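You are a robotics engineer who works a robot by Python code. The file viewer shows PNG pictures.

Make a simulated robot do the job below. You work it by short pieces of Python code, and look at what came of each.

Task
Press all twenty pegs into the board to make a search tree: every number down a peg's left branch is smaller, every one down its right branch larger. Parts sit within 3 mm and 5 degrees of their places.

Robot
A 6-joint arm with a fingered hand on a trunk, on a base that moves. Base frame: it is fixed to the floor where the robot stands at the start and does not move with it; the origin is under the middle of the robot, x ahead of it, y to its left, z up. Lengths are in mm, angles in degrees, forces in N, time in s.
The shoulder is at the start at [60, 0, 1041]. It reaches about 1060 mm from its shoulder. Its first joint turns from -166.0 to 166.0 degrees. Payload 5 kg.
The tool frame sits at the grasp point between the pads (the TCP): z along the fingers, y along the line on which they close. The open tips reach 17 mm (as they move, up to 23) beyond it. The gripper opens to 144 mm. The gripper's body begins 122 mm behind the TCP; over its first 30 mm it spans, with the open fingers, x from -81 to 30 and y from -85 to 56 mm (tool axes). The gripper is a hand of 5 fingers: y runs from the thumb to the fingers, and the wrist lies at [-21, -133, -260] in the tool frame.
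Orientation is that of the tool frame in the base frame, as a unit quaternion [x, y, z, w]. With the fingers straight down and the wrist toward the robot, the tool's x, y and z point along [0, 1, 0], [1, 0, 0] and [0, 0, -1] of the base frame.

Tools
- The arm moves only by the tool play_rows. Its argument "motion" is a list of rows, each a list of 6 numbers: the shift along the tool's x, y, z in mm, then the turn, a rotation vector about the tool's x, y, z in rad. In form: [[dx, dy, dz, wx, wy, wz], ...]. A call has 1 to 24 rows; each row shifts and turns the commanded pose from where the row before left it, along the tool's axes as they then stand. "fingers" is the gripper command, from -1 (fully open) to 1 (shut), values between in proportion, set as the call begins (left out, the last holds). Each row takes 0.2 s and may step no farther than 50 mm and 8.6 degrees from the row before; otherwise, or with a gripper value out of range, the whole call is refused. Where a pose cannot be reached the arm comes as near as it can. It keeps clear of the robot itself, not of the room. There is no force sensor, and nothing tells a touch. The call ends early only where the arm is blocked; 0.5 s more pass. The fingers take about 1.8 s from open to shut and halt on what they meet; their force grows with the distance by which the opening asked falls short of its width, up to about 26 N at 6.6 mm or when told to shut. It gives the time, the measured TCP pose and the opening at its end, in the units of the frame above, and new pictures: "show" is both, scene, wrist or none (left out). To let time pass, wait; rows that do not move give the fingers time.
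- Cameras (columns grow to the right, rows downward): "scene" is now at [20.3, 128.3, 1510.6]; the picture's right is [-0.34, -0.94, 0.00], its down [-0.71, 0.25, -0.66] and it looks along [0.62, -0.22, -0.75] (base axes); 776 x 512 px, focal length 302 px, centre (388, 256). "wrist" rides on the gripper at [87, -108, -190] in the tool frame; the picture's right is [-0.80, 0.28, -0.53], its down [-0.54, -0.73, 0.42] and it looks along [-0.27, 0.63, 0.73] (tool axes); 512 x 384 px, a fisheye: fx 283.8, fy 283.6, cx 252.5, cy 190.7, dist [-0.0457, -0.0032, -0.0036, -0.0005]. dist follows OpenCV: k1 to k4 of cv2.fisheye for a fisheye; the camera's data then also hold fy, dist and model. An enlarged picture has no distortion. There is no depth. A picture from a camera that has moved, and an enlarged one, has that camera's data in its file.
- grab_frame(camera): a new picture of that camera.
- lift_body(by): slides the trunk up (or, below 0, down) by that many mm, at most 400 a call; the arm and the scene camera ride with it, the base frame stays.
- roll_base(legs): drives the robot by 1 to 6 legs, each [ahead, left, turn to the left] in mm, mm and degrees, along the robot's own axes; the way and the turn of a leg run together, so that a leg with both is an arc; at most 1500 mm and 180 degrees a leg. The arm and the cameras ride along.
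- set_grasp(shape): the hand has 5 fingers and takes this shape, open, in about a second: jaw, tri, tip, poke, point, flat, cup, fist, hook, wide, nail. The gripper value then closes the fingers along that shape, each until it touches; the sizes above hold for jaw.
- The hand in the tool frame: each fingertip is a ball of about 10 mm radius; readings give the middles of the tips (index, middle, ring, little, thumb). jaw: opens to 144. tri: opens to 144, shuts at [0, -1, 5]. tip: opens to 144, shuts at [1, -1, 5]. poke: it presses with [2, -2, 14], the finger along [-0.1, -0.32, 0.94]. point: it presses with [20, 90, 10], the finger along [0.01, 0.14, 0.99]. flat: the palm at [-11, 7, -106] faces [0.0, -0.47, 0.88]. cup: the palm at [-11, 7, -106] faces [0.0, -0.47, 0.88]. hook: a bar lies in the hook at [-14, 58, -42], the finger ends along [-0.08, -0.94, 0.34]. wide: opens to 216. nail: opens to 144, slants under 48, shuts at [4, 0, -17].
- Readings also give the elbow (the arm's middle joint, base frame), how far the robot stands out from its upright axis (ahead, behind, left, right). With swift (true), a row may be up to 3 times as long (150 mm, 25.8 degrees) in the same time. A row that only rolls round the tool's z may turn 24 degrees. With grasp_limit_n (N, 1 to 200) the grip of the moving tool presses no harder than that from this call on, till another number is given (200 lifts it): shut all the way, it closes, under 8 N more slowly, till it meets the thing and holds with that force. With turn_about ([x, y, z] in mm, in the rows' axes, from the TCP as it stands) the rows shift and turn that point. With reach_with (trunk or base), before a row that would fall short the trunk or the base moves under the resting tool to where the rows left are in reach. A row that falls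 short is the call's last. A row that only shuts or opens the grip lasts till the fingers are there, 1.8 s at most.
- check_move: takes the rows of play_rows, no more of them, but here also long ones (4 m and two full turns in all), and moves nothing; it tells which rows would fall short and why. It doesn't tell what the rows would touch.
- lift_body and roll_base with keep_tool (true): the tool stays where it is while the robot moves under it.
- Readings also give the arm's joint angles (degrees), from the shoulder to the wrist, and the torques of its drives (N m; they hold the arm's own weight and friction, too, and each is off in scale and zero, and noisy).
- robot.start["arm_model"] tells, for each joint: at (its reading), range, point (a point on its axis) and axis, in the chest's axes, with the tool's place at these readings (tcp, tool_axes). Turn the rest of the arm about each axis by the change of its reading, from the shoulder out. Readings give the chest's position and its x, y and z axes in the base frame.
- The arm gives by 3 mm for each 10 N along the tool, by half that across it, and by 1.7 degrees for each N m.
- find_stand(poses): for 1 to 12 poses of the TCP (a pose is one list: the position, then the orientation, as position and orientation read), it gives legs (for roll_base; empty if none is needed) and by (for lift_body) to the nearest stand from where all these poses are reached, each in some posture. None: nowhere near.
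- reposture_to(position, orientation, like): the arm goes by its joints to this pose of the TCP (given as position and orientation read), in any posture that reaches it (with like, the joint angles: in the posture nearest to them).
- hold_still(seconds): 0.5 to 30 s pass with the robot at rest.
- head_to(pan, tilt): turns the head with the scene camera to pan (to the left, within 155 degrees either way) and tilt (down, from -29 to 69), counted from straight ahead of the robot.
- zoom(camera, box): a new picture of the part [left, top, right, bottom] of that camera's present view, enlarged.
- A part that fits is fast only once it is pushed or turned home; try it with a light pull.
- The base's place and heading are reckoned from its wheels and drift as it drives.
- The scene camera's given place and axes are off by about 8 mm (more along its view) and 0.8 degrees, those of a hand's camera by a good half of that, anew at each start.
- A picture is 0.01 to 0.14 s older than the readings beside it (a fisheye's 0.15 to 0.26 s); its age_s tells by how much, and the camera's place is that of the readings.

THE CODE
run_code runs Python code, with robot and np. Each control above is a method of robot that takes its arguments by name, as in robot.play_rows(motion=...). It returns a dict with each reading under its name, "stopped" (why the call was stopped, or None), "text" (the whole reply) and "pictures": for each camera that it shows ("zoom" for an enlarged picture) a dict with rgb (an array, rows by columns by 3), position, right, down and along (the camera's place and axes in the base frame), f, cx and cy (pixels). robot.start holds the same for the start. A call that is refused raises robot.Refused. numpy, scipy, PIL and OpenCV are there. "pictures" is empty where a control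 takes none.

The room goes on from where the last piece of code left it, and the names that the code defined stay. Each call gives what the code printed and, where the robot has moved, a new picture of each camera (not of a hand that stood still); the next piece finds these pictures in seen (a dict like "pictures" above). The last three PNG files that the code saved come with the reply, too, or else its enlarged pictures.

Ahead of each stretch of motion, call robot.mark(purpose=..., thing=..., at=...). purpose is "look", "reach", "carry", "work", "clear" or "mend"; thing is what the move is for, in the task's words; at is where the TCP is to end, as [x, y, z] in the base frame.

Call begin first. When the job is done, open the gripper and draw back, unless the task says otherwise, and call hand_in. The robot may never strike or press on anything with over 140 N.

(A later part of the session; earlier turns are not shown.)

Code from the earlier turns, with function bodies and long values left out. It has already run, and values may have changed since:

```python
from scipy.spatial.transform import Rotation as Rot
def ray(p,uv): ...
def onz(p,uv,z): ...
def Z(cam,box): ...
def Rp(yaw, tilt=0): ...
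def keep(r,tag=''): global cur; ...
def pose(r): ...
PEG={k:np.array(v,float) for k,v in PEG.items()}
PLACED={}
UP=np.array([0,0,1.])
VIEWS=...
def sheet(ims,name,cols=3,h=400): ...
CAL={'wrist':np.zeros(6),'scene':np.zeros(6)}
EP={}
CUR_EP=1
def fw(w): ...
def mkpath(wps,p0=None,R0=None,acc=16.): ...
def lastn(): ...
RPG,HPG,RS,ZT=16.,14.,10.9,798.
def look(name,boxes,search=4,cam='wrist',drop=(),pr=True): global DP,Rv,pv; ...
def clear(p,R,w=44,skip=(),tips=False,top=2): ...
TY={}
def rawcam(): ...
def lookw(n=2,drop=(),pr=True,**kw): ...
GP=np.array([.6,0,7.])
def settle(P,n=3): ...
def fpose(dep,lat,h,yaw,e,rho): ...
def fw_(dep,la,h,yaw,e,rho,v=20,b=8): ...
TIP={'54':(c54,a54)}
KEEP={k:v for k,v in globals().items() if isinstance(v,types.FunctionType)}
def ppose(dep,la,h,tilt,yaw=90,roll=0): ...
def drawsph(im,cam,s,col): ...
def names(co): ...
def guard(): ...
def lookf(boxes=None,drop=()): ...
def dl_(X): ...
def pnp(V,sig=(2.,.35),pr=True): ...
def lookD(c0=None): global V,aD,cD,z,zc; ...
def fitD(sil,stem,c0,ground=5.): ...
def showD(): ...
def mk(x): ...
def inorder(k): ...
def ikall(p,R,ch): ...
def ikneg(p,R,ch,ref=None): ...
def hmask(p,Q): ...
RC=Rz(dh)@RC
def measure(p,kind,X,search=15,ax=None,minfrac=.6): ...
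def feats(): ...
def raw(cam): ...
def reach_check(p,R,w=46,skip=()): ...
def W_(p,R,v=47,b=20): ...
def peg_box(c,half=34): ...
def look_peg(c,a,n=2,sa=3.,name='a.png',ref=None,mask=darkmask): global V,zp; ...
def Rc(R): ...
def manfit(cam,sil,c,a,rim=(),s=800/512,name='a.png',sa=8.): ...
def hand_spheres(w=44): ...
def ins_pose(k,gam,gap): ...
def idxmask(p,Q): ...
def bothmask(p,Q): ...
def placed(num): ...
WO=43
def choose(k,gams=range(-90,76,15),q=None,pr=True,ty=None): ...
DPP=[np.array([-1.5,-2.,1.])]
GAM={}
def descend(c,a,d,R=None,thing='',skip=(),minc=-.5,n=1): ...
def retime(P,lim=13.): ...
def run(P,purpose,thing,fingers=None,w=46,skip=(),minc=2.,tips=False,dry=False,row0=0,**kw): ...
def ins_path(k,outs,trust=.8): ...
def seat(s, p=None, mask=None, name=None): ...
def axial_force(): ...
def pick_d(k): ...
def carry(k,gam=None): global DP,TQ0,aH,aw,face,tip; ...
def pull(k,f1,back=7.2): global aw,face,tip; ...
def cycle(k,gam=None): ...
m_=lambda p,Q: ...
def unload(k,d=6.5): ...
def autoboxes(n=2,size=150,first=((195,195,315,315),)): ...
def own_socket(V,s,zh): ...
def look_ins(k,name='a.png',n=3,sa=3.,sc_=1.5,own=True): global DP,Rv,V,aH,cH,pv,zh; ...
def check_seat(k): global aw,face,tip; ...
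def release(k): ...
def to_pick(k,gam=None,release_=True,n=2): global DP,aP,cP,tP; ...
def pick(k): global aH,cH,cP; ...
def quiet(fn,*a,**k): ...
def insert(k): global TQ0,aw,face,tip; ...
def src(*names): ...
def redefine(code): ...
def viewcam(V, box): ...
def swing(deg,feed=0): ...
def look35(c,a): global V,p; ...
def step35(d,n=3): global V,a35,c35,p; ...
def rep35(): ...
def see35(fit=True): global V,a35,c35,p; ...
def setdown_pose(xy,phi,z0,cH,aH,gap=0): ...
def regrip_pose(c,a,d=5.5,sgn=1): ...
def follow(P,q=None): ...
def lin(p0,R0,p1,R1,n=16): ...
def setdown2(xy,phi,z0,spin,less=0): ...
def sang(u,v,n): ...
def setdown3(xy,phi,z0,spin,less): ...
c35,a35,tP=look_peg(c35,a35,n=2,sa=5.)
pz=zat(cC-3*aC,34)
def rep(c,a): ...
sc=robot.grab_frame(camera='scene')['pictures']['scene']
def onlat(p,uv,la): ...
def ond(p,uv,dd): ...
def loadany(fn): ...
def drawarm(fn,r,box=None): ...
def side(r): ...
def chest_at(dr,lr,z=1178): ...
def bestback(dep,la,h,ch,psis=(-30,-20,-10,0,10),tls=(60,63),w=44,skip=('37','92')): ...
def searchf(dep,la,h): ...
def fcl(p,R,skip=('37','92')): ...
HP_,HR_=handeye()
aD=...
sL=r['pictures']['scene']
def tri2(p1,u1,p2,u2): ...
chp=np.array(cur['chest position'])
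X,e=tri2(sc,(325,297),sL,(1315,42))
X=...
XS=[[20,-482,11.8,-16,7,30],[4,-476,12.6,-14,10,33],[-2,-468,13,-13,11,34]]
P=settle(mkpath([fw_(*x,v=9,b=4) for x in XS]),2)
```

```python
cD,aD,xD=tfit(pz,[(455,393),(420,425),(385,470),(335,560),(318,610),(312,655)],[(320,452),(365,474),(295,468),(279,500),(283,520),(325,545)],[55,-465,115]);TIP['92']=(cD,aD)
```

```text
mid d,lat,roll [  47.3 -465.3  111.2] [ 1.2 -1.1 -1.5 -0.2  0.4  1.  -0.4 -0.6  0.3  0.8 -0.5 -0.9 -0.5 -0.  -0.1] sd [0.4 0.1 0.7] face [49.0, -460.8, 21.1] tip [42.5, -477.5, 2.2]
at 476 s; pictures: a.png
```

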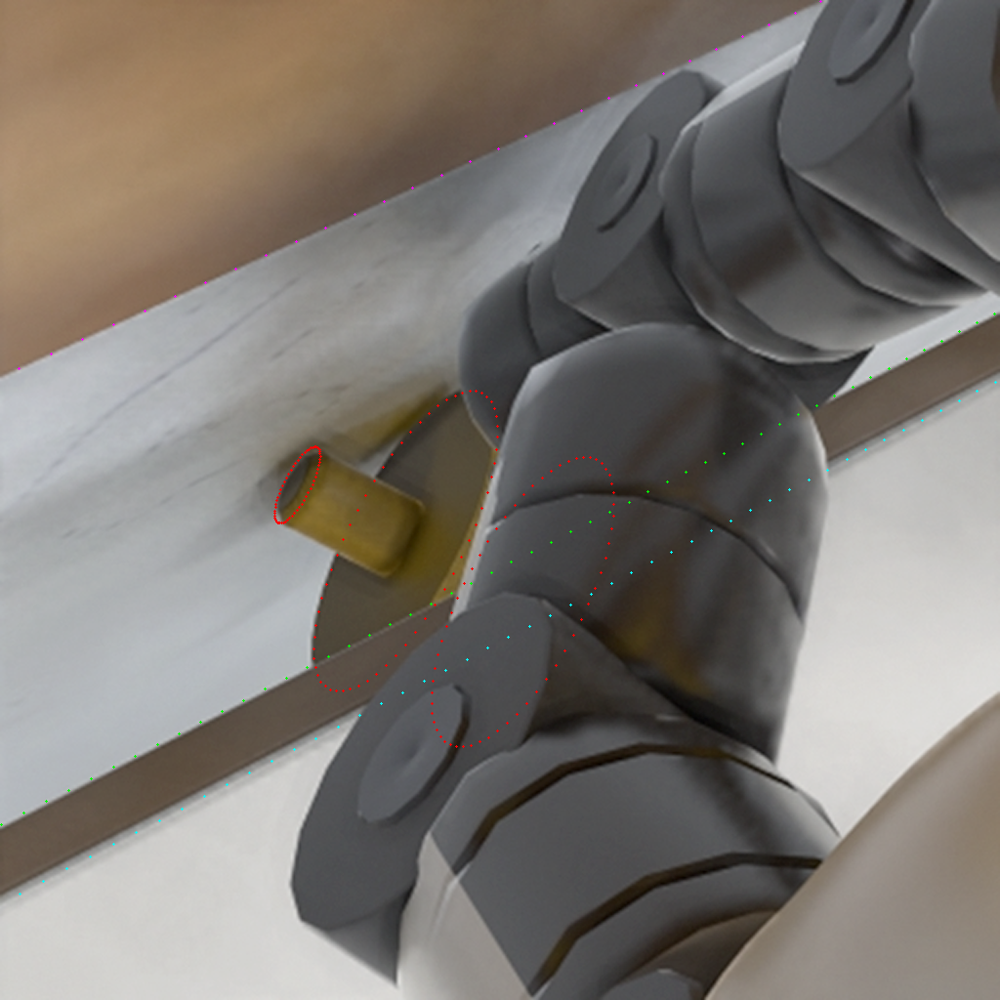

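```python
for la in(-458,-462):
  for x in([10,la,12.2,-8,9,32],[22,la,11.8,-9,7.5,29],[35,la,11.4,-10,6.5,26],[35,la,11.4,-13,6.2,26.5],[35,la,11.4,-16,6,27]):
    p_,R_=fpose(*x);print(x,fcl(p_,R_)[:5],dlh(p_+R_@HP_))
```

```text
[10, -458, 12.2, -8, 9, 32] [(2.0, 'board', 'tip'), (2.7, 'table', 'tip'), (3.8, 'rack', 'idx3'), (4.2, '74', 'idx3'), (26.5, 'sRLRR', 'mid')] [-234.7, -606.9, 55.3]
[22, -458, 11.8, -9, 7.5, 29] [(1.0, 'board', 'idx2'), (2.3, 'table', 'tip'), (3.7, 'rack', 'idx3'), (4.0, '74', 'idx3'), (17.5, 'sRLRR', 'mid')] [-227.6, -602.4, 39.7]
[35, -458, 11.4, -10, 6.5, 26] [(-2.4, 'board', 'ttip'), (0.4, 'rack', 'cam'), (1.9, 'table', 'tip'), (7.0, '74', 'back'), (8.3, 'sRLRR', 'mid')] [-218.5, -597.4, 25.9]
[35, -458, 11.4, -13, 6.2, 26.5] [(-1.0, 'board', 'ttip'), (1.9, '74', 'back'), (1.9, 'table', 'tip'), (3.2, 'rack', 'idx3'), (8.5, 'sRLRR', 'mid')] [-225.4, -584.1, 26.3]
[35, -458, 11.4, -16, 6, 27] [(-2.1, '74', 'back'), (0.3, 'board', 'ttip'), (1.9, 'table', 'tip'), (3.1, 'rack', 'idx3'), (8.8, 'sRLRR', 'mid')] [-231.5, -570.4, 27.1]
[10, -462, 12.2, -8, 9, 32] [(2.0, 'board', 'tip'), (2.7, 'table', 'tip'), (3.8, 'rack', 'idx3'), (7.6, '74', 'idx3'), (27.0, 'sRLRR', 'mid')] [-234.7, -610.9, 55.3]
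[22, -462, 11.8, -9, 7.5, 29] [(1.0, 'board', 'idx2'), (2.3, 'table', 'tip'), (3.7, 'rack', 'idx3'), (7.4, '74', 'idx3'), (18.3, 'sRLRR', 'mid')] [-227.6, -606.4, 39.7]
[35, -462, 11.4, -10, 6.5, 26] [(-2.4, 'board', 'ttip'), (0.4, 'rack', 'cam'), (1.9, 'table', 'tip'), (9.4, 'sRLRR', 'mid'), (10.2, '74', 'back')] [-218.5, -601.4, 25.9]
[35, -462, 11.4, -13, 6.2, 26.5] [(-1.0, 'board', 'ttip'), (1.9, 'table', 'tip'), (3.2, 'rack', 'idx3'), (4.8, '74', 'back'), (9.3, 'sRLRR', 'mid')] [-225.4, -588.1, 26.3]
[35, -462, 11.4, -16, 6, 27] [(0.3, '74', 'back'), (0.3, 'board', 'ttip'), (1.9, 'table', 'tip'), (3.1, 'rack', 'idx3'), (9.2, 'sRLRR', 'mid')] [-231.5, -574.4, 27.1]
at 476 s; pictures: none, as the robot has not moved
```

```python
XS=[[9,-461,12.3,-9,9,32],[22,-460,11.9,-10,7.5,29.5],[33,-461.5,11.6,-12,6.3,27.5],[35,-467,11.6,-14,6.1,27.5]]
P=mkpath([fw_(*x,v=7,b=4) for x in XS])
XB_=[[18,-464,12,-11,8,31],[0,-465,13,-11,11,35]]
P=P+[P[-1]]+settle(mkpath([fw_(*x,v=10,b=4) for x in XB_],*P[-1]),2)
run(P,'work','peg 92',minc=-1,tips=True,skip=['92'])
lookp(*tp_([56,-474,160]))
```

```text
20 rows; ik err 0.0 max dq [0. 1. 1. 2. 2. 1.] min|J6| 70 end [ 33.  49. 116. -35. -70. -87.] 
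   clear [(-1.0, 'board', 'ttip', 10), (2.1, 'table', 'tip', 8), (3.4, 'rack', 'idx3', 8)]
t 480.4 pos [ 588.3 -209.7  882.7] err [0.9 1.4 1. ] ang 0.42 open 136.5 q [ 32.  49. 116. -35. -70. -86.] chest z 1163.7
13 marks; tip [-1.1, -462.4, 13.9] read [20.2, 88.1, 0.2] DP [ 0.1 -1.2  0.4] torq [-0.6, -28.8, -7.5, 0.8, -2.3, 0.1]
at 481 s; pictures: scene, wrist, a.png
```

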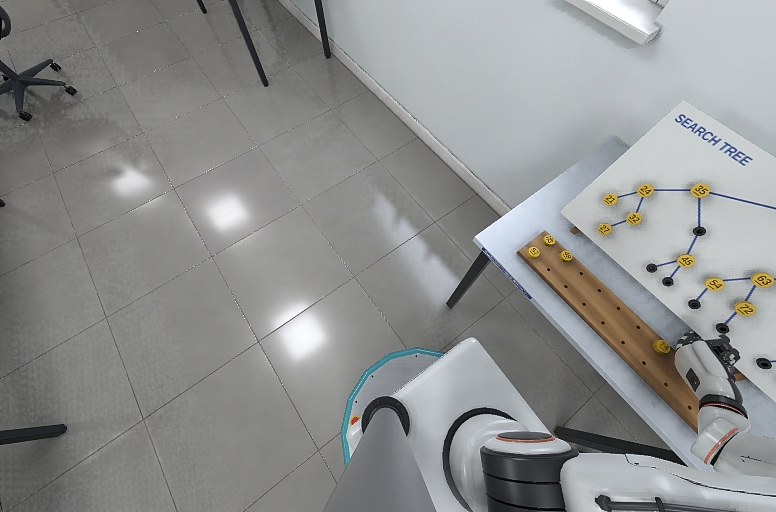

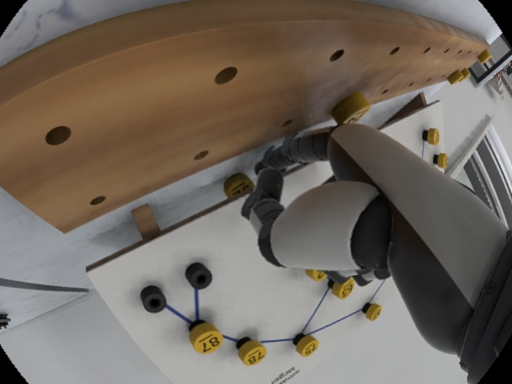

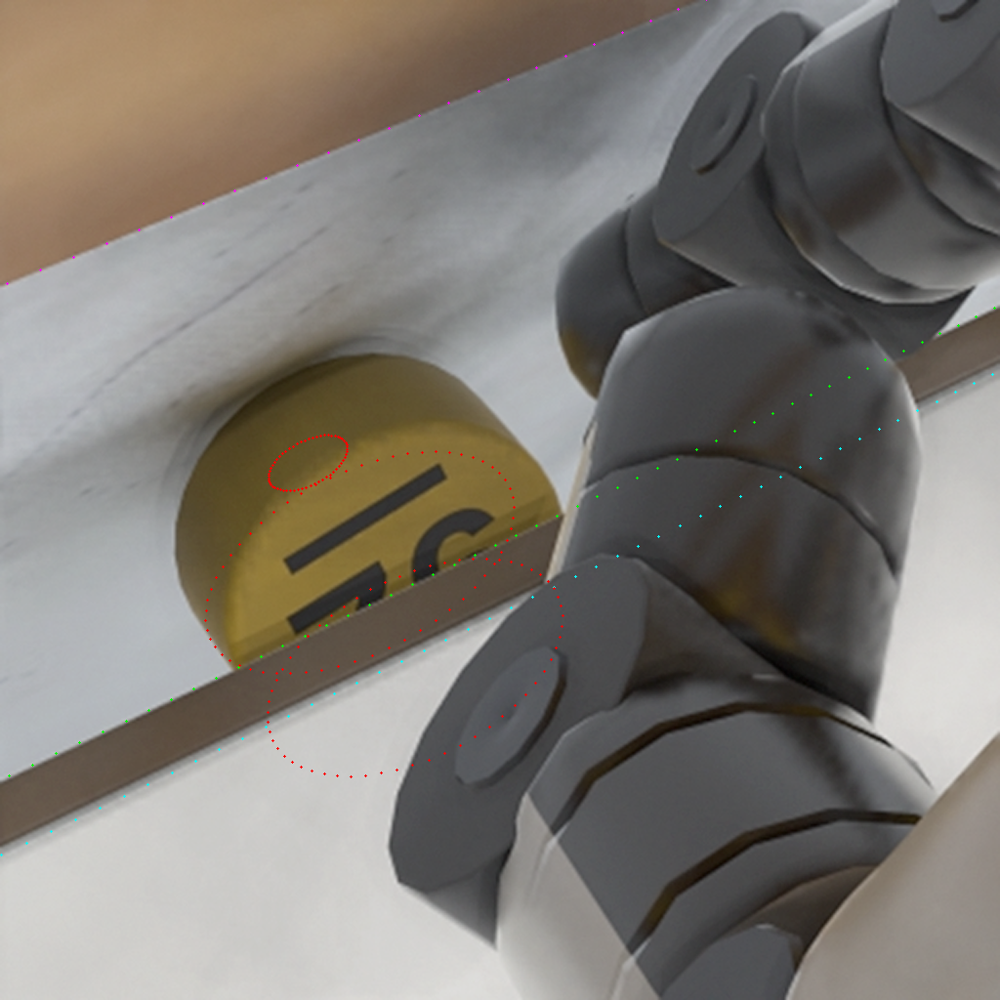

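```python
cD,aD,xD=tfit(pz,[(232,663),(205,625),(180,580),(175,530),(195,470),(240,405),(300,368),(370,353),(430,365),(470,395),(520,445),(555,495)],[],[32,-484,340]);TIP['92']=(cD,aD)
z=zat(cD,22);ov(z,cD,aD,name='b.png',size=700)
```

```text
mid d,lat,roll [  27.5 -484.   345.9] [-1.2 -1.4 -0.3  0.3 -0.9  1.2  0.6  0.4 -0.3 -1.5 -0.7 -0.7 -0.3  0.   0.1] sd [0.3 0.1 1.5] face [22.8, -485.1, 21.1] tip [40.1, -480.8, 2.2]
at 481 s; pictures: a.png, b.png
```

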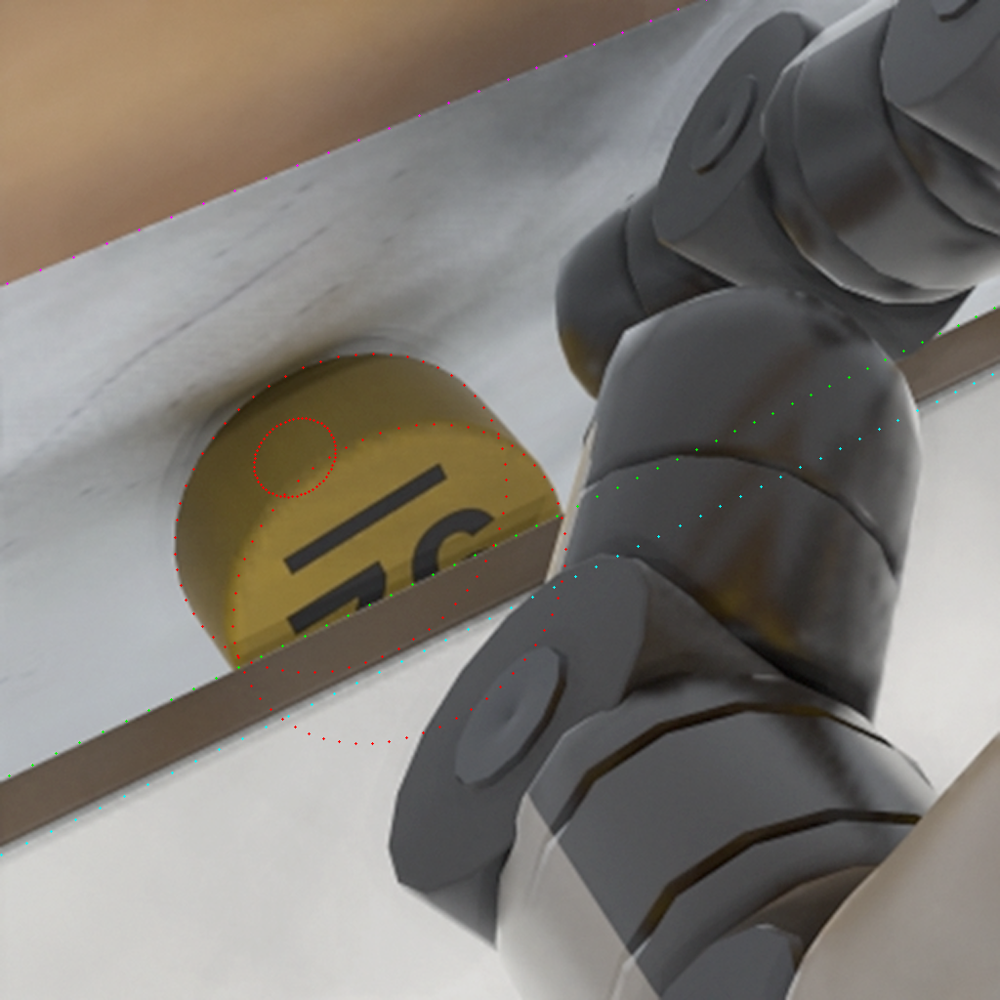

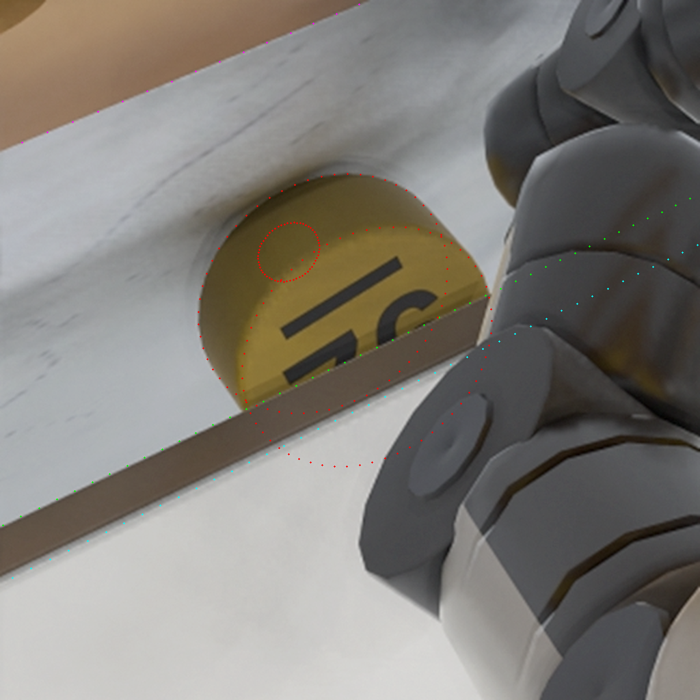

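```python
XS=[[-6,-480,13,-12,11,35],[-4,-491.5,12.6,-12,10.5,34],[10,-488.3,12,-13,8.5,31],[24,-485,11.7,-15,7,29],[36,-482,11.5,-18,5.8,27.5]]
P=mkpath([fw_(*XS[0],v=9,b=4),fw_(*XS[1],v=7,b=3)]+[fw_(*x,v=5,b=4) for x in XS[2:]])
XB_=[[18,-477,12,-14,8,31],[0,-469,13,-13,11,35]]
P=P+[P[-1]]+settle(mkpath([fw_(*x,v=10,b=4) for x in XB_],*P[-1]),2)
run(P,'work','peg 92',minc=-1,tips=True,skip=['92'])
lookp(*tp_([61,-475,346]))
```

```text
26 rows; ik err 0.0 max dq [1. 1. 1. 2. 2. 1.] min|J6| 70 end [ 32.  49. 117. -32. -70. -88.] 
   clear [(-0.1, 'board', 'ttip', 15), (2.0, 'table', 'tip', 14), (2.6, 'rack', 'idx3', 2)]
t 485.8 pos [ 587.4 -216.5  881.3] err [1.4 0.3 0.4] ang 0.70 open 136.5 q [ 32.  49. 116. -33. -69. -87.] chest z 1163.7
t 486.2 pos [ 587.5 -216.6  881.5] err [1.5 0.2 0.6] ang 0.70 open 136.5 q [ 32.  49. 116. -33. -69. -87.] chest z 1163.7
0 marks; tip [-1.8, -461.6, 13.5] read [19.8, 89.1, -0.5] DP [0.8 5.4 0.9] torq [-0.1, -29.0, -7.6, 0.7, -2.4, 0.1]
at 486 s; pictures: scene, wrist, a.png
```

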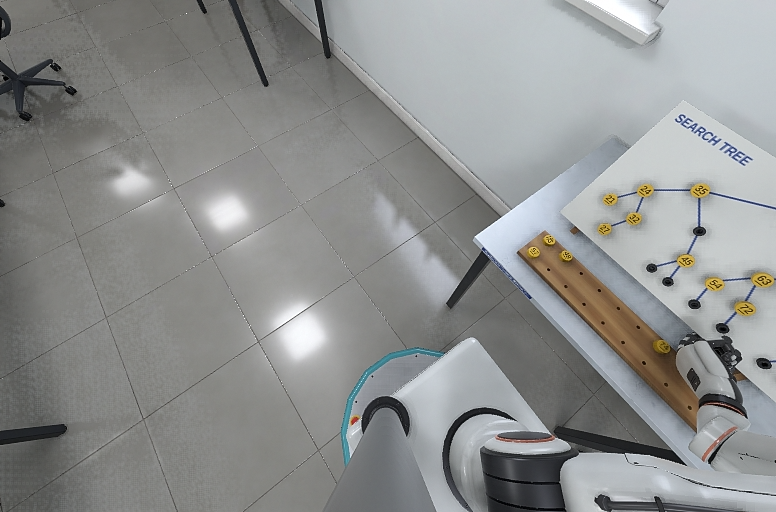

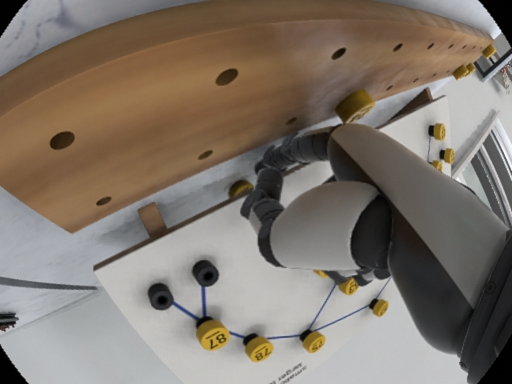

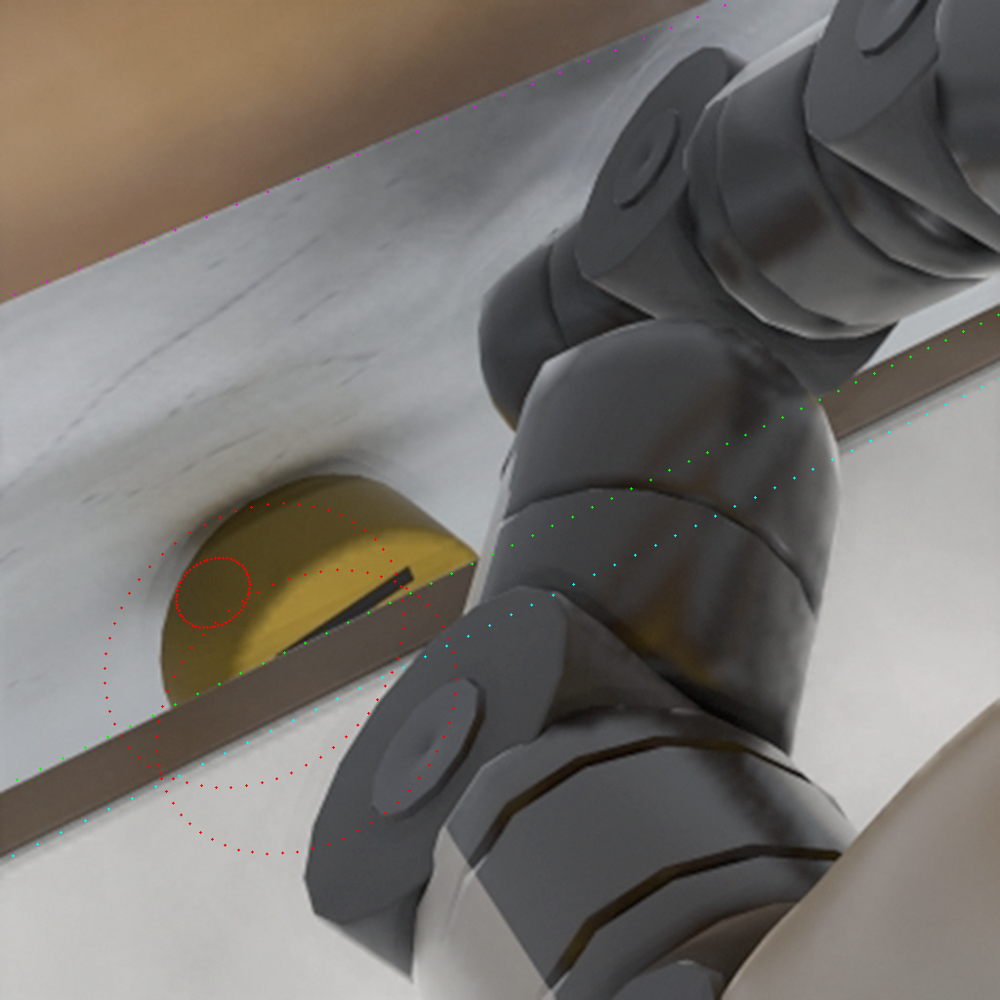

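```python
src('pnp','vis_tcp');print(EP,CUR_EP,CAL)
import dis
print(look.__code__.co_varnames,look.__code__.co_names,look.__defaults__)
V=lookw(3,first=((215,150,305,240),),pr=True)
```

```text
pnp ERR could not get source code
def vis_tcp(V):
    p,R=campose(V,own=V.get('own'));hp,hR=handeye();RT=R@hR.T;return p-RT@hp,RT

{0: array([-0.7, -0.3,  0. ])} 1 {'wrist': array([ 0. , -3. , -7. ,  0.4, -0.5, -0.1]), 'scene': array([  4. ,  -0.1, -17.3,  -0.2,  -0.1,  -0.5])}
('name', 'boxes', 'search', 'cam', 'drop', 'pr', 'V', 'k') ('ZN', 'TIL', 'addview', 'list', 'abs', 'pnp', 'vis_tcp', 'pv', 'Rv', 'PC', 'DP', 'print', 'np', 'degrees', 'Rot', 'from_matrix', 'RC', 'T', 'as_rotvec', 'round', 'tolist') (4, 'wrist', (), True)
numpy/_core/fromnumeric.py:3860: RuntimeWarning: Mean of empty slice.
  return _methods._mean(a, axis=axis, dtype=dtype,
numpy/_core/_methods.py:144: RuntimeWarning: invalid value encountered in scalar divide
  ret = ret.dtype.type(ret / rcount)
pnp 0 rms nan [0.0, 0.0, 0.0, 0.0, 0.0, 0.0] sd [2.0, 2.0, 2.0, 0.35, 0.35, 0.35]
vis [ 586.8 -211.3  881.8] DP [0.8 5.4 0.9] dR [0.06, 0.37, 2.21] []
at 486 s; pictures: 1009_zoom.png, 1010_zoom.png, 1011_zoom.png
```

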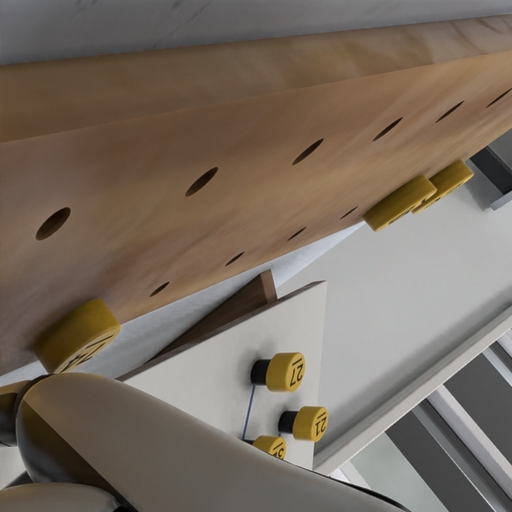

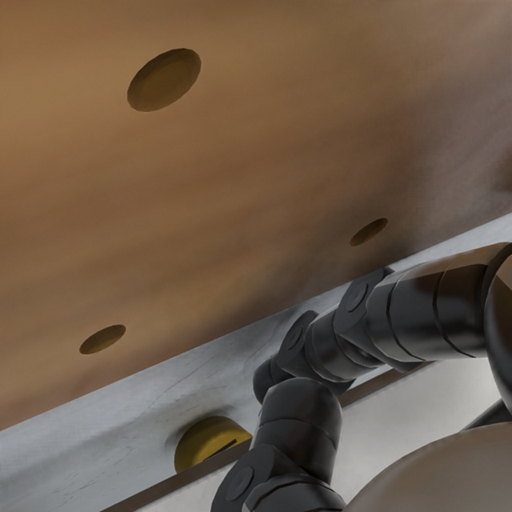

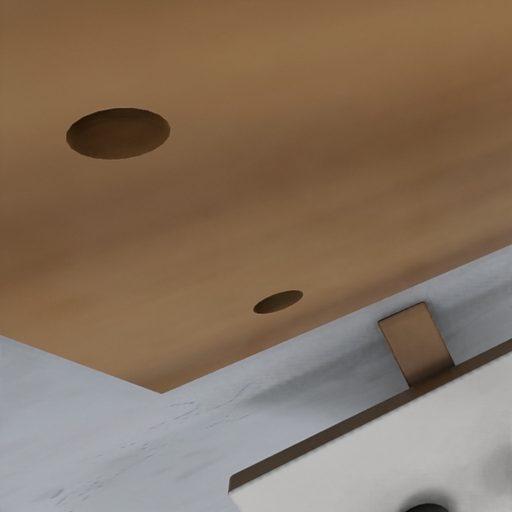

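```python
z=Z('wrist',[215,150,305,240]);rc=rawcam();print(z['position'],rc['position'])
w_=robot.grab_frame(camera='wrist')['pictures']['wrist'];print({k:np.round(v,3).tolist() if k!='model' else v for k,v in w_.items() if k!='rgb'});print({k:np.round(rc[k],3).tolist() for k in('position','right','down','along')})
for v in VIEWS[-5:]:print(v['name'],len(v['meas']),None if v.get('own') is None else np.round(v['own'],2).tolist(),v['pos'].round(1),v['tcp'][0].round(1))
print(cur['robot x, y, heading'],cur['chest axes'],cur['chest position'],cur['orientation'])
print(np.degrees(Rot.from_matrix(pose(cur)[1]@RC.T).as_rotvec()))
sheet(V['ims'],'a.png',3,600)
```

```text
[ 364.3 -292.6  876.4] [ 357.6 -294.6  875.4]
{'position': [364.3, -292.6, 876.4], 'right': [-0.293, 0.816, 0.499], 'down': [0.338, -0.4, 0.852], 'along': [0.894, 0.418, -0.159], 'f': 283.8, 'cx': 252.5, 'cy': 190.7, 'fy': 283.6, 'dist': [-0.046, -0.003, -0.004, -0.0], 'model': 'fisheye', 'age_s': 0.216}
{'position': [357.648, -294.596, 875.385], 'right': [-0.285, 0.819, 0.498], 'down': [0.344, -0.397, 0.851], 'along': [0.895, 0.414, -0.169]}
W141 9 [0.5, -2.26, 0.59, 0.09, -0.01, 0.08] [ 380.1 -284.3  832.6] [ 607.  -233.5  869.9]
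W142 13 [0.75, -2.7, 1.03, 0.02, -0.13, -0.0] [ 360.  -292.9  870.8] [ 584.3 -216.7  879.2]
W143 13 [0.72, -1.11, -0.14, 0.14, -0.05, 0.04] [ 367.  -295.3  876.6] [ 588.3 -209.7  882.7]
W144 0 [0.0, 0.0, 0.0, 0.0, 0.0, 0.0] [ 367.  -295.3  876.6] [ 587.5 -216.6  881.5]
W145 0 [0.0, 0.0, 0.0, 0.0, 0.0, 0.0] [ 367.  -295.3  876.6] [ 587.5 -216.6  881.5]
[-112.3, -1.8, -0.4] [[1.0, -0.0012, -0.0011], [0.0012, 1.0, 0.0003], [0.0011, -0.0003, 1.0]] [-115.4, -0.2, 1163.7] [-0.11, 0.707, -0.309, 0.627]
[0.3 0.6 0.2]
at 486 s; pictures: a.png
```

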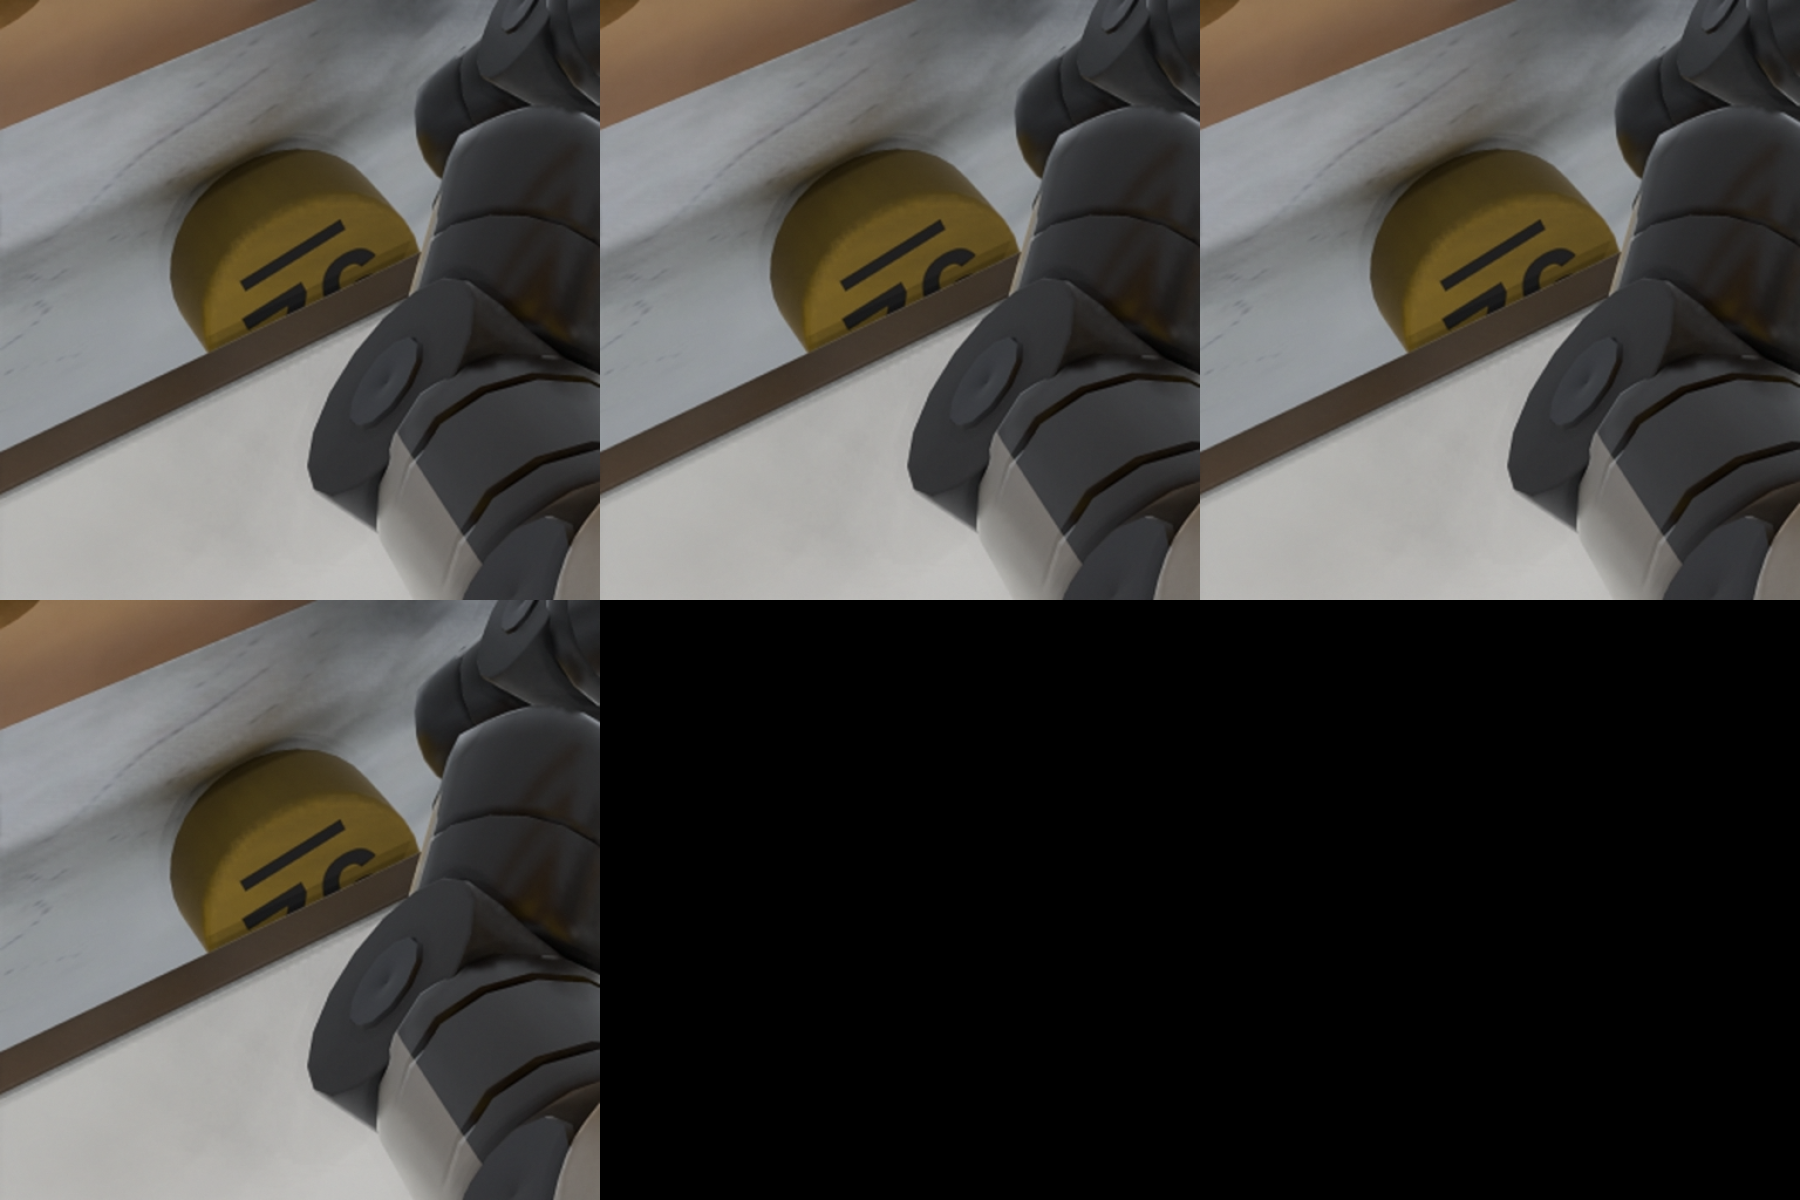

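```python
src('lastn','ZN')
redefine('''
def lastn():return max(int(os.path.basename(f).split('_')[0]) for f in glob.glob('pics/*_zoom.png'))
''')
if 'lastn' in KEEP:KEEP['lastn']=lastn
lookp(*tp_([61,-475,346]))
```

```text
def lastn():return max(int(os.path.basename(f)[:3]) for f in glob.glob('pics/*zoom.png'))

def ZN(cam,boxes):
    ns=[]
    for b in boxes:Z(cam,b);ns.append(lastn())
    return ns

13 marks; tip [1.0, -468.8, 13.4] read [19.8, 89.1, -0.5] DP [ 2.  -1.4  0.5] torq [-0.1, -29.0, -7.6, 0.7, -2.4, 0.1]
at 486 s; pictures: a.png
```

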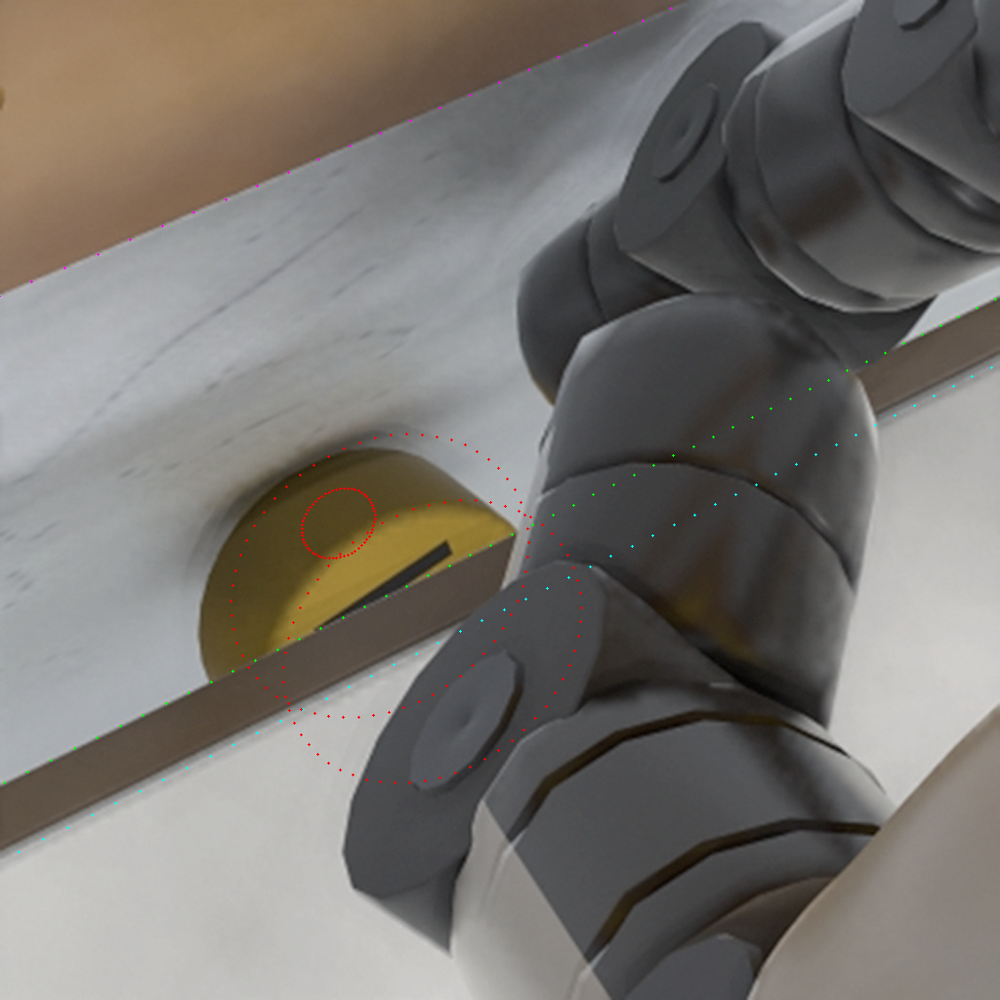

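```python
cD,aD,xD=tfit(pz,[(210,678),(200,640),(203,595),(225,535),(270,487),(320,459),(370,449),(415,458),(460,488),(510,526)],[],[61,-478,346]);TIP['92']=(cD,aD)
SHAPE='tip'
for dr,lr in((105,285),(115,300)):
    ch=chest_at(dr,lr)
    for tl in(60,63):
      for psi in(-20,-10,0):print(dr,lr,bestback(xD[0],xD[1],15,ch,psis=(psi,),tls=(tl,)))
SHAPE='point'
```

```text
mid d,lat,roll [  61.  -478.7  354.9] [-1.2 -0.9 -0.6  1.3  0.8  0.5  0.1 -1.  -1.2  0.1 -0.  -0.   0.2] sd [0.3 0.2 2. ] face [56.2, -479.2, 21.1] tip [74.0, -477.6, 2.2]
105 285 ([(-34.4, 'gusL', 'elbow'), (-30.2, 'board', 'elbow')], 60, -20, [76.0, 89.0, 32.0, 130.0, -84.0, -111.0])
105 285 ([(10.1, 'board', 'little'), (21.1, 'gusR', 'idx')], 60, -10, [77.0, 78.0, 55.0, 115.0, -71.0, -104.0])
105 285 ([(2.9, 'board', 'fore'), (36.9, 'gusR', 'iPIP')], 60, 0, [78.0, 71.0, 70.0, 99.0, -62.0, -98.0])
105 285 ([(-49.0, 'gusL', 'elbow'), (-42.3, 'board', 'elbow')], 63, -20, [76.0, 94.0, 24.0, 131.0, -87.0, -113.0])
105 285 ([(14.4, 'board', 'fore'), (20.7, 'gusR', 'idx')], 63, -10, [76.0, 80.0, 53.0, 115.0, -74.0, -105.0])
105 285 ([(8.0, 'board', 'fore'), (36.9, 'gusR', 'iPIP')], 63, 0, [77.0, 73.0, 68.0, 99.0, -65.0, -98.0])
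115 300 None
115 300 ([(10.1, 'board', 'little'), (21.1, 'gusR', 'idx')], 60, -10, [78.0, 80.0, 50.0, 116.0, -70.0, -108.0])
115 300 ([(4.2, 'board', 'fore'), (36.9, 'gusR', 'iPIP')], 60, 0, [79.0, 73.0, 66.0, 99.0, -61.0, -101.0])
115 300 None
115 300 ([(7.5, 'gusL', 'elbow'), (8.3, 'board', 'elbow')], 63, -10, [77.0, 83.0, 47.0, 116.0, -73.0, -108.0])
115 300 ([(8.1, 'board', 'fore'), (36.9, 'gusR', 'iPIP')], 63, 0, [78.0, 74.0, 64.0, 99.0, -64.0, -101.0])
at 486 s; pictures: a.png
```

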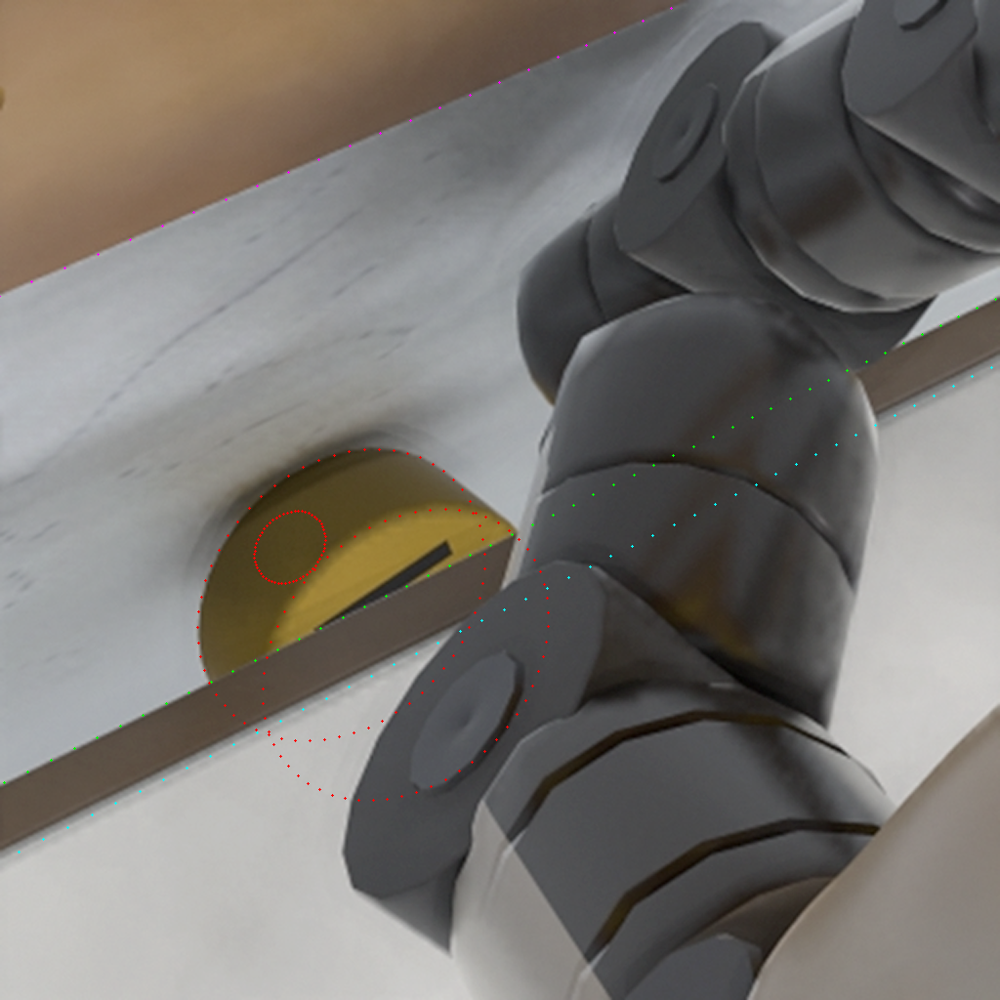

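```python
pF,RF=fpose(-125,-560,115,-16,26,30)
P=retime(mkpath([fw_(-26,-474,19,-13,15,35,14,8),fw_(-55,-490,50,-14,20,33,35,20),W_(pF,RF,45,0)]))
SHAPE='tip';print(clear(pF,RF,144,top=3));SHAPE='point'
run(P,'clear','peg 92',minc=1,tips=True,skip=['92'])
r=keep(robot.set_grasp(shape='tip'));SHAPE='tip';print(r['fingertips'][0],r['opening'])
k='83';gam=choose(k);print(gam,TY[k])
GAM[k]=gam;R=Rp(TY[k]+gam,0);ph=PEG[k]+[0,0,24-pick_d(k)]-R@GP;DP=DPP[0].copy()
P=settle(retime(mkpath([W_(ph+[0,0,55],R,47,30),W_(ph,R,25,0)])))
run(P,'reach','peg 83',w=lambda i:max(WO,144-15*i),minc=5,dry=True)
```

```text
[(99.0, 'rack', 'tip'), (99.0, 'table', 'tip'), (121.1, 'sRRRL', 'tip')]
8 rows; ik err 0.0 max dq [4. 5. 2. 8. 3. 7.] min|J6| 58 end [ 49.  26. 123. -72. -58. -53.] 
   clear [(4.9, 'board', 'tip', 0), (6.2, 'rack', 'idx3', 0), (6.4, 'table', 'tip', 0), (101.6, 'sRRRL', 'tip', 5)]
t 488.3 pos [ 477.6 -320.6  978.2] err [ 4.6 -0.9  0.9] ang 0.58 open 136.5 q [ 49.  26. 123. -72. -58. -53.] chest z 1163.7
[0.7, 75.7, 5.8] 133.1
83 411 15 (17.5, 'table', 'idx') (16.1, 'sRRR', 'iDIP') [-118.0, -118.0, 74.0] [-24.0, -95.0, 32.0]
83 415 30 (17.5, 'table', 'idx') (19.1, 'sRRRR', 'tip') [-117.0, -131.0, 72.0] [-37.0, -92.0, 25.0]
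83 438 0 (17.5, 'table', 'idx') (6.3, 'sRRR', 'iDIP') [-119.0, -105.0, 75.0] [-12.0, -96.0, 39.0]
15 81.02538081052812
17 rows; ik err 0.0 max dq [ 1.  8. 12. 10. 13. 13.] min|J6| 55 end [  46.   72.   41. -117. -120.   75.] 
   clear [(11.8, '83', 'tip', 13), (33.8, 'rack', 'idx', 13), (41.5, 'table', 'idx', 13), (126.7, 'sRRRL', 'tip', 0)]
at 489 s; pictures: scene, wrist
```

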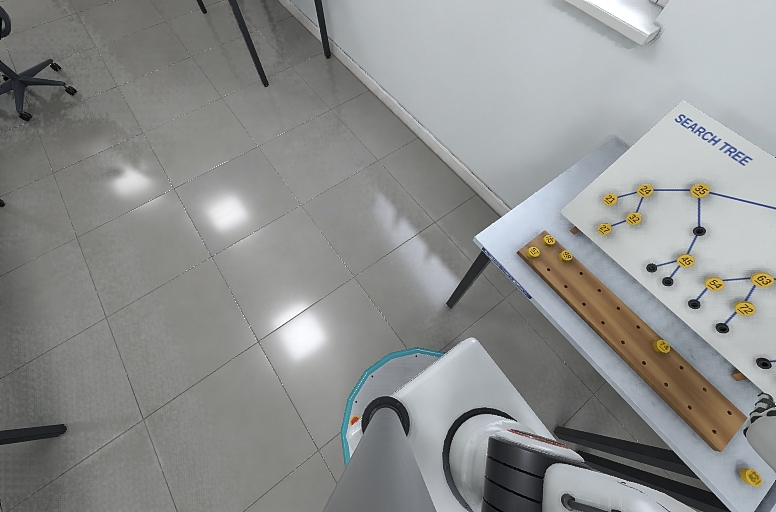

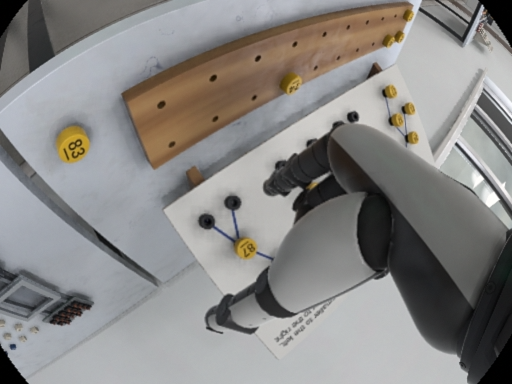

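```python
def go83():
    global cP,aP,tP
    run(P,'reach','peg 83',fingers=fw(WO),w=lambda i:max(WO,144-15*i),minc=5)
    cP,aP,tP=look_peg(PEG[k],UP,n=2,sa=1.,name=None);print('peg moved',(cP-PEG[k]).round(1),'open',cur['opening'])
    pick(k);carry(k);insert(k);print('DONE',k,len(PLACED))
quiet(go83)
```

```text
17 rows; ik err 0.0 max dq [ 1.  8. 12. 10. 13. 13.] min|J6| 55 end [  46.   72.   41. -117. -120.   75.] 
   clear [(11.8, '83', 'tip', 13), (33.8, 'rack', 'idx', 13), (41.5, 'table', 'idx', 13), (126.7, 'sRRRL', 'tip', 0)]
t 493.5 pos [ 424.5 -404.   851.1] err [1.3 0.2 1.7] ang 0.37 open 42.4 q [  46.   72.   41. -117. -120.   76.] chest z 1165.3
pnp 23 rms 0.32 [-0.68, -4.25, -0.69, -0.06, 0.02, -0.01] sd [0.21, 0.17, 0.28, 0.02, 0.02, 0.02]
vis [ 424.6 -406.9  850.7] DP [ 1.3 -2.7  1.3] dR [0.09, 0.29, -0.12] ['p83', 'sLRRL', 'sLRRR', 'hf2', 'hb3', 'hf3', 'hb4', 'hf4', 'hb5', 'hf5', 'hf6', 'hf7', 'hf8', 'p57', 'qRLL', 'qLRR', 'qLLR', 'qLL', 'qLLRL', 'qLLL', 'sLR', 'qRL', 'qL']
peg face [ 421.1 -405.1  826.3] mid [ 421.1 -405.1  819.3] axis [0.0, 0.004, 1.0] n 83 rms 0.33 sd [0.09, 0.17, 0.29, 0.43, 0.63]
text vs tool y [  8.6 -14.8  15.5]
peg moved [-0.2 -0.1  0.2] open 42.4
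5 rows; ik err 0.0 max dq [0. 1. 1. 1. 1. 2.] min|J6| 117 end [  46.   74.   41. -119. -117.   73.] 
   clear [(17.5, 'rack', 'iDIP', 3), (17.6, 'table', 'idx', 3), (121.9, 'board', 'little', 3)]
t 494.8 pos [ 422.1 -402.3  827.3] err [ 1.7 -0.1  1.4] ang 0.67 open 42.4 q [  46.   74.   41. -119. -118.   74.] chest z 1165.3
t 496.5 open 26.5 tips [0.8, 24.0, 5.7] [0.2, -22.8, 3.5] err [ 1.7 -0.2  1.2] None
peg face [1.  1.7 1. ] mid [0.9 1.2 8. ] axis [0.01, 0.076, -0.997] n 64 rms 0.29 sd [0.13, 0.18, 0.32, 0.43, 0.68]
17 rows; ik err 0.0 max dq [ 2.  3.  7. 12.  5.  5.] min|J6| 88 end [ 42.  57. 105. -25. -96.  32.] 
   clear [(8.1, 'sRRRL', 'peg', 13), (22.1, 'board', 'peg', 13), (27.6, 'sRRR', 'tip', 13), (46.8, 'rack', 'peg', 2)]
t 500.7 pos [ 588.5 -259.   899.7] err [3.5 1.3 1.8] ang 0.62 open 26.5 q [ 42.  56. 105. -26. -95.  32.] chest z 1165.3
peg face [1.3 1.6 0.5] mid [1.3 1.  7.5] axis [0.005, 0.085, -0.996] n 64 rms 0.42 sd [0.14, 0.21, 0.35, 0.46, 0.71]
own socket n 33 shift mm [ 0.1 -0.1] eig [ 8.1 24.9]
13 marks; stem tip (left,up,out) [-0.4, -1.17, 7.14] face [0.2, 1.19, 33.08] lean [1.3, 5.2] DP [ 2.3 -0.8  1.8] torq [ -0.3 -31.4  -8.2   1.   -2.2   0. ]
5 rows; ik err 0.0 max dq [1. 4. 3. 3. 7. 2.] min|J6| 95 end [  42.   62.  101.  -22. -101.   34.] 
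   clear [(15.1, 'board', 'tip', 3), (22.0, 'sRRR', 'iDIP', 3), (26.6, 'sRRRR', 'tip', 3)]
t 501.8 pos [ 594.3 -260.1  891.6] err [0.5 0.1 1.4] ang 0.50 open 26.5 q [  42.   61.  101.  -23. -101.   34.] chest z 1165.3
peg face [1.8 1.9 0.8] mid [1.6 1.6 7.8] axis [0.029, 0.051, -0.998] n 64 rms 0.27 sd [0.13, 0.18, 0.31, 0.47, 0.77]
14 marks; stem tip (left,up,out) [0.23, -0.09, -3.05] face [0.72, -0.6, 22.99] lean [1.1, -1.1] DP [ 0.4 -0.6  2.1] torq [ -0.1 -29.9  -7.4   1.   -1.5  -0. ]
entry force 6.5

Traceback (most recent call last):
  File "code273", line 6, in <module>
    quiet(go83)
    ~~~~~^^^^^^
  File "code189", line 6, in quiet
    with contextlib.redirect_stdout(buf):fn(*a,**k)
                                         ~~^^^^^^^^
  File "code273", line 5, in go83
    pick(k);carry(k);insert(k);print('DONE',k,len(PLACED))
                     ~~~~~~^^^
RuntimeError: not entered
at 502 s; pictures: scene, wrist, b.png, a.png
```

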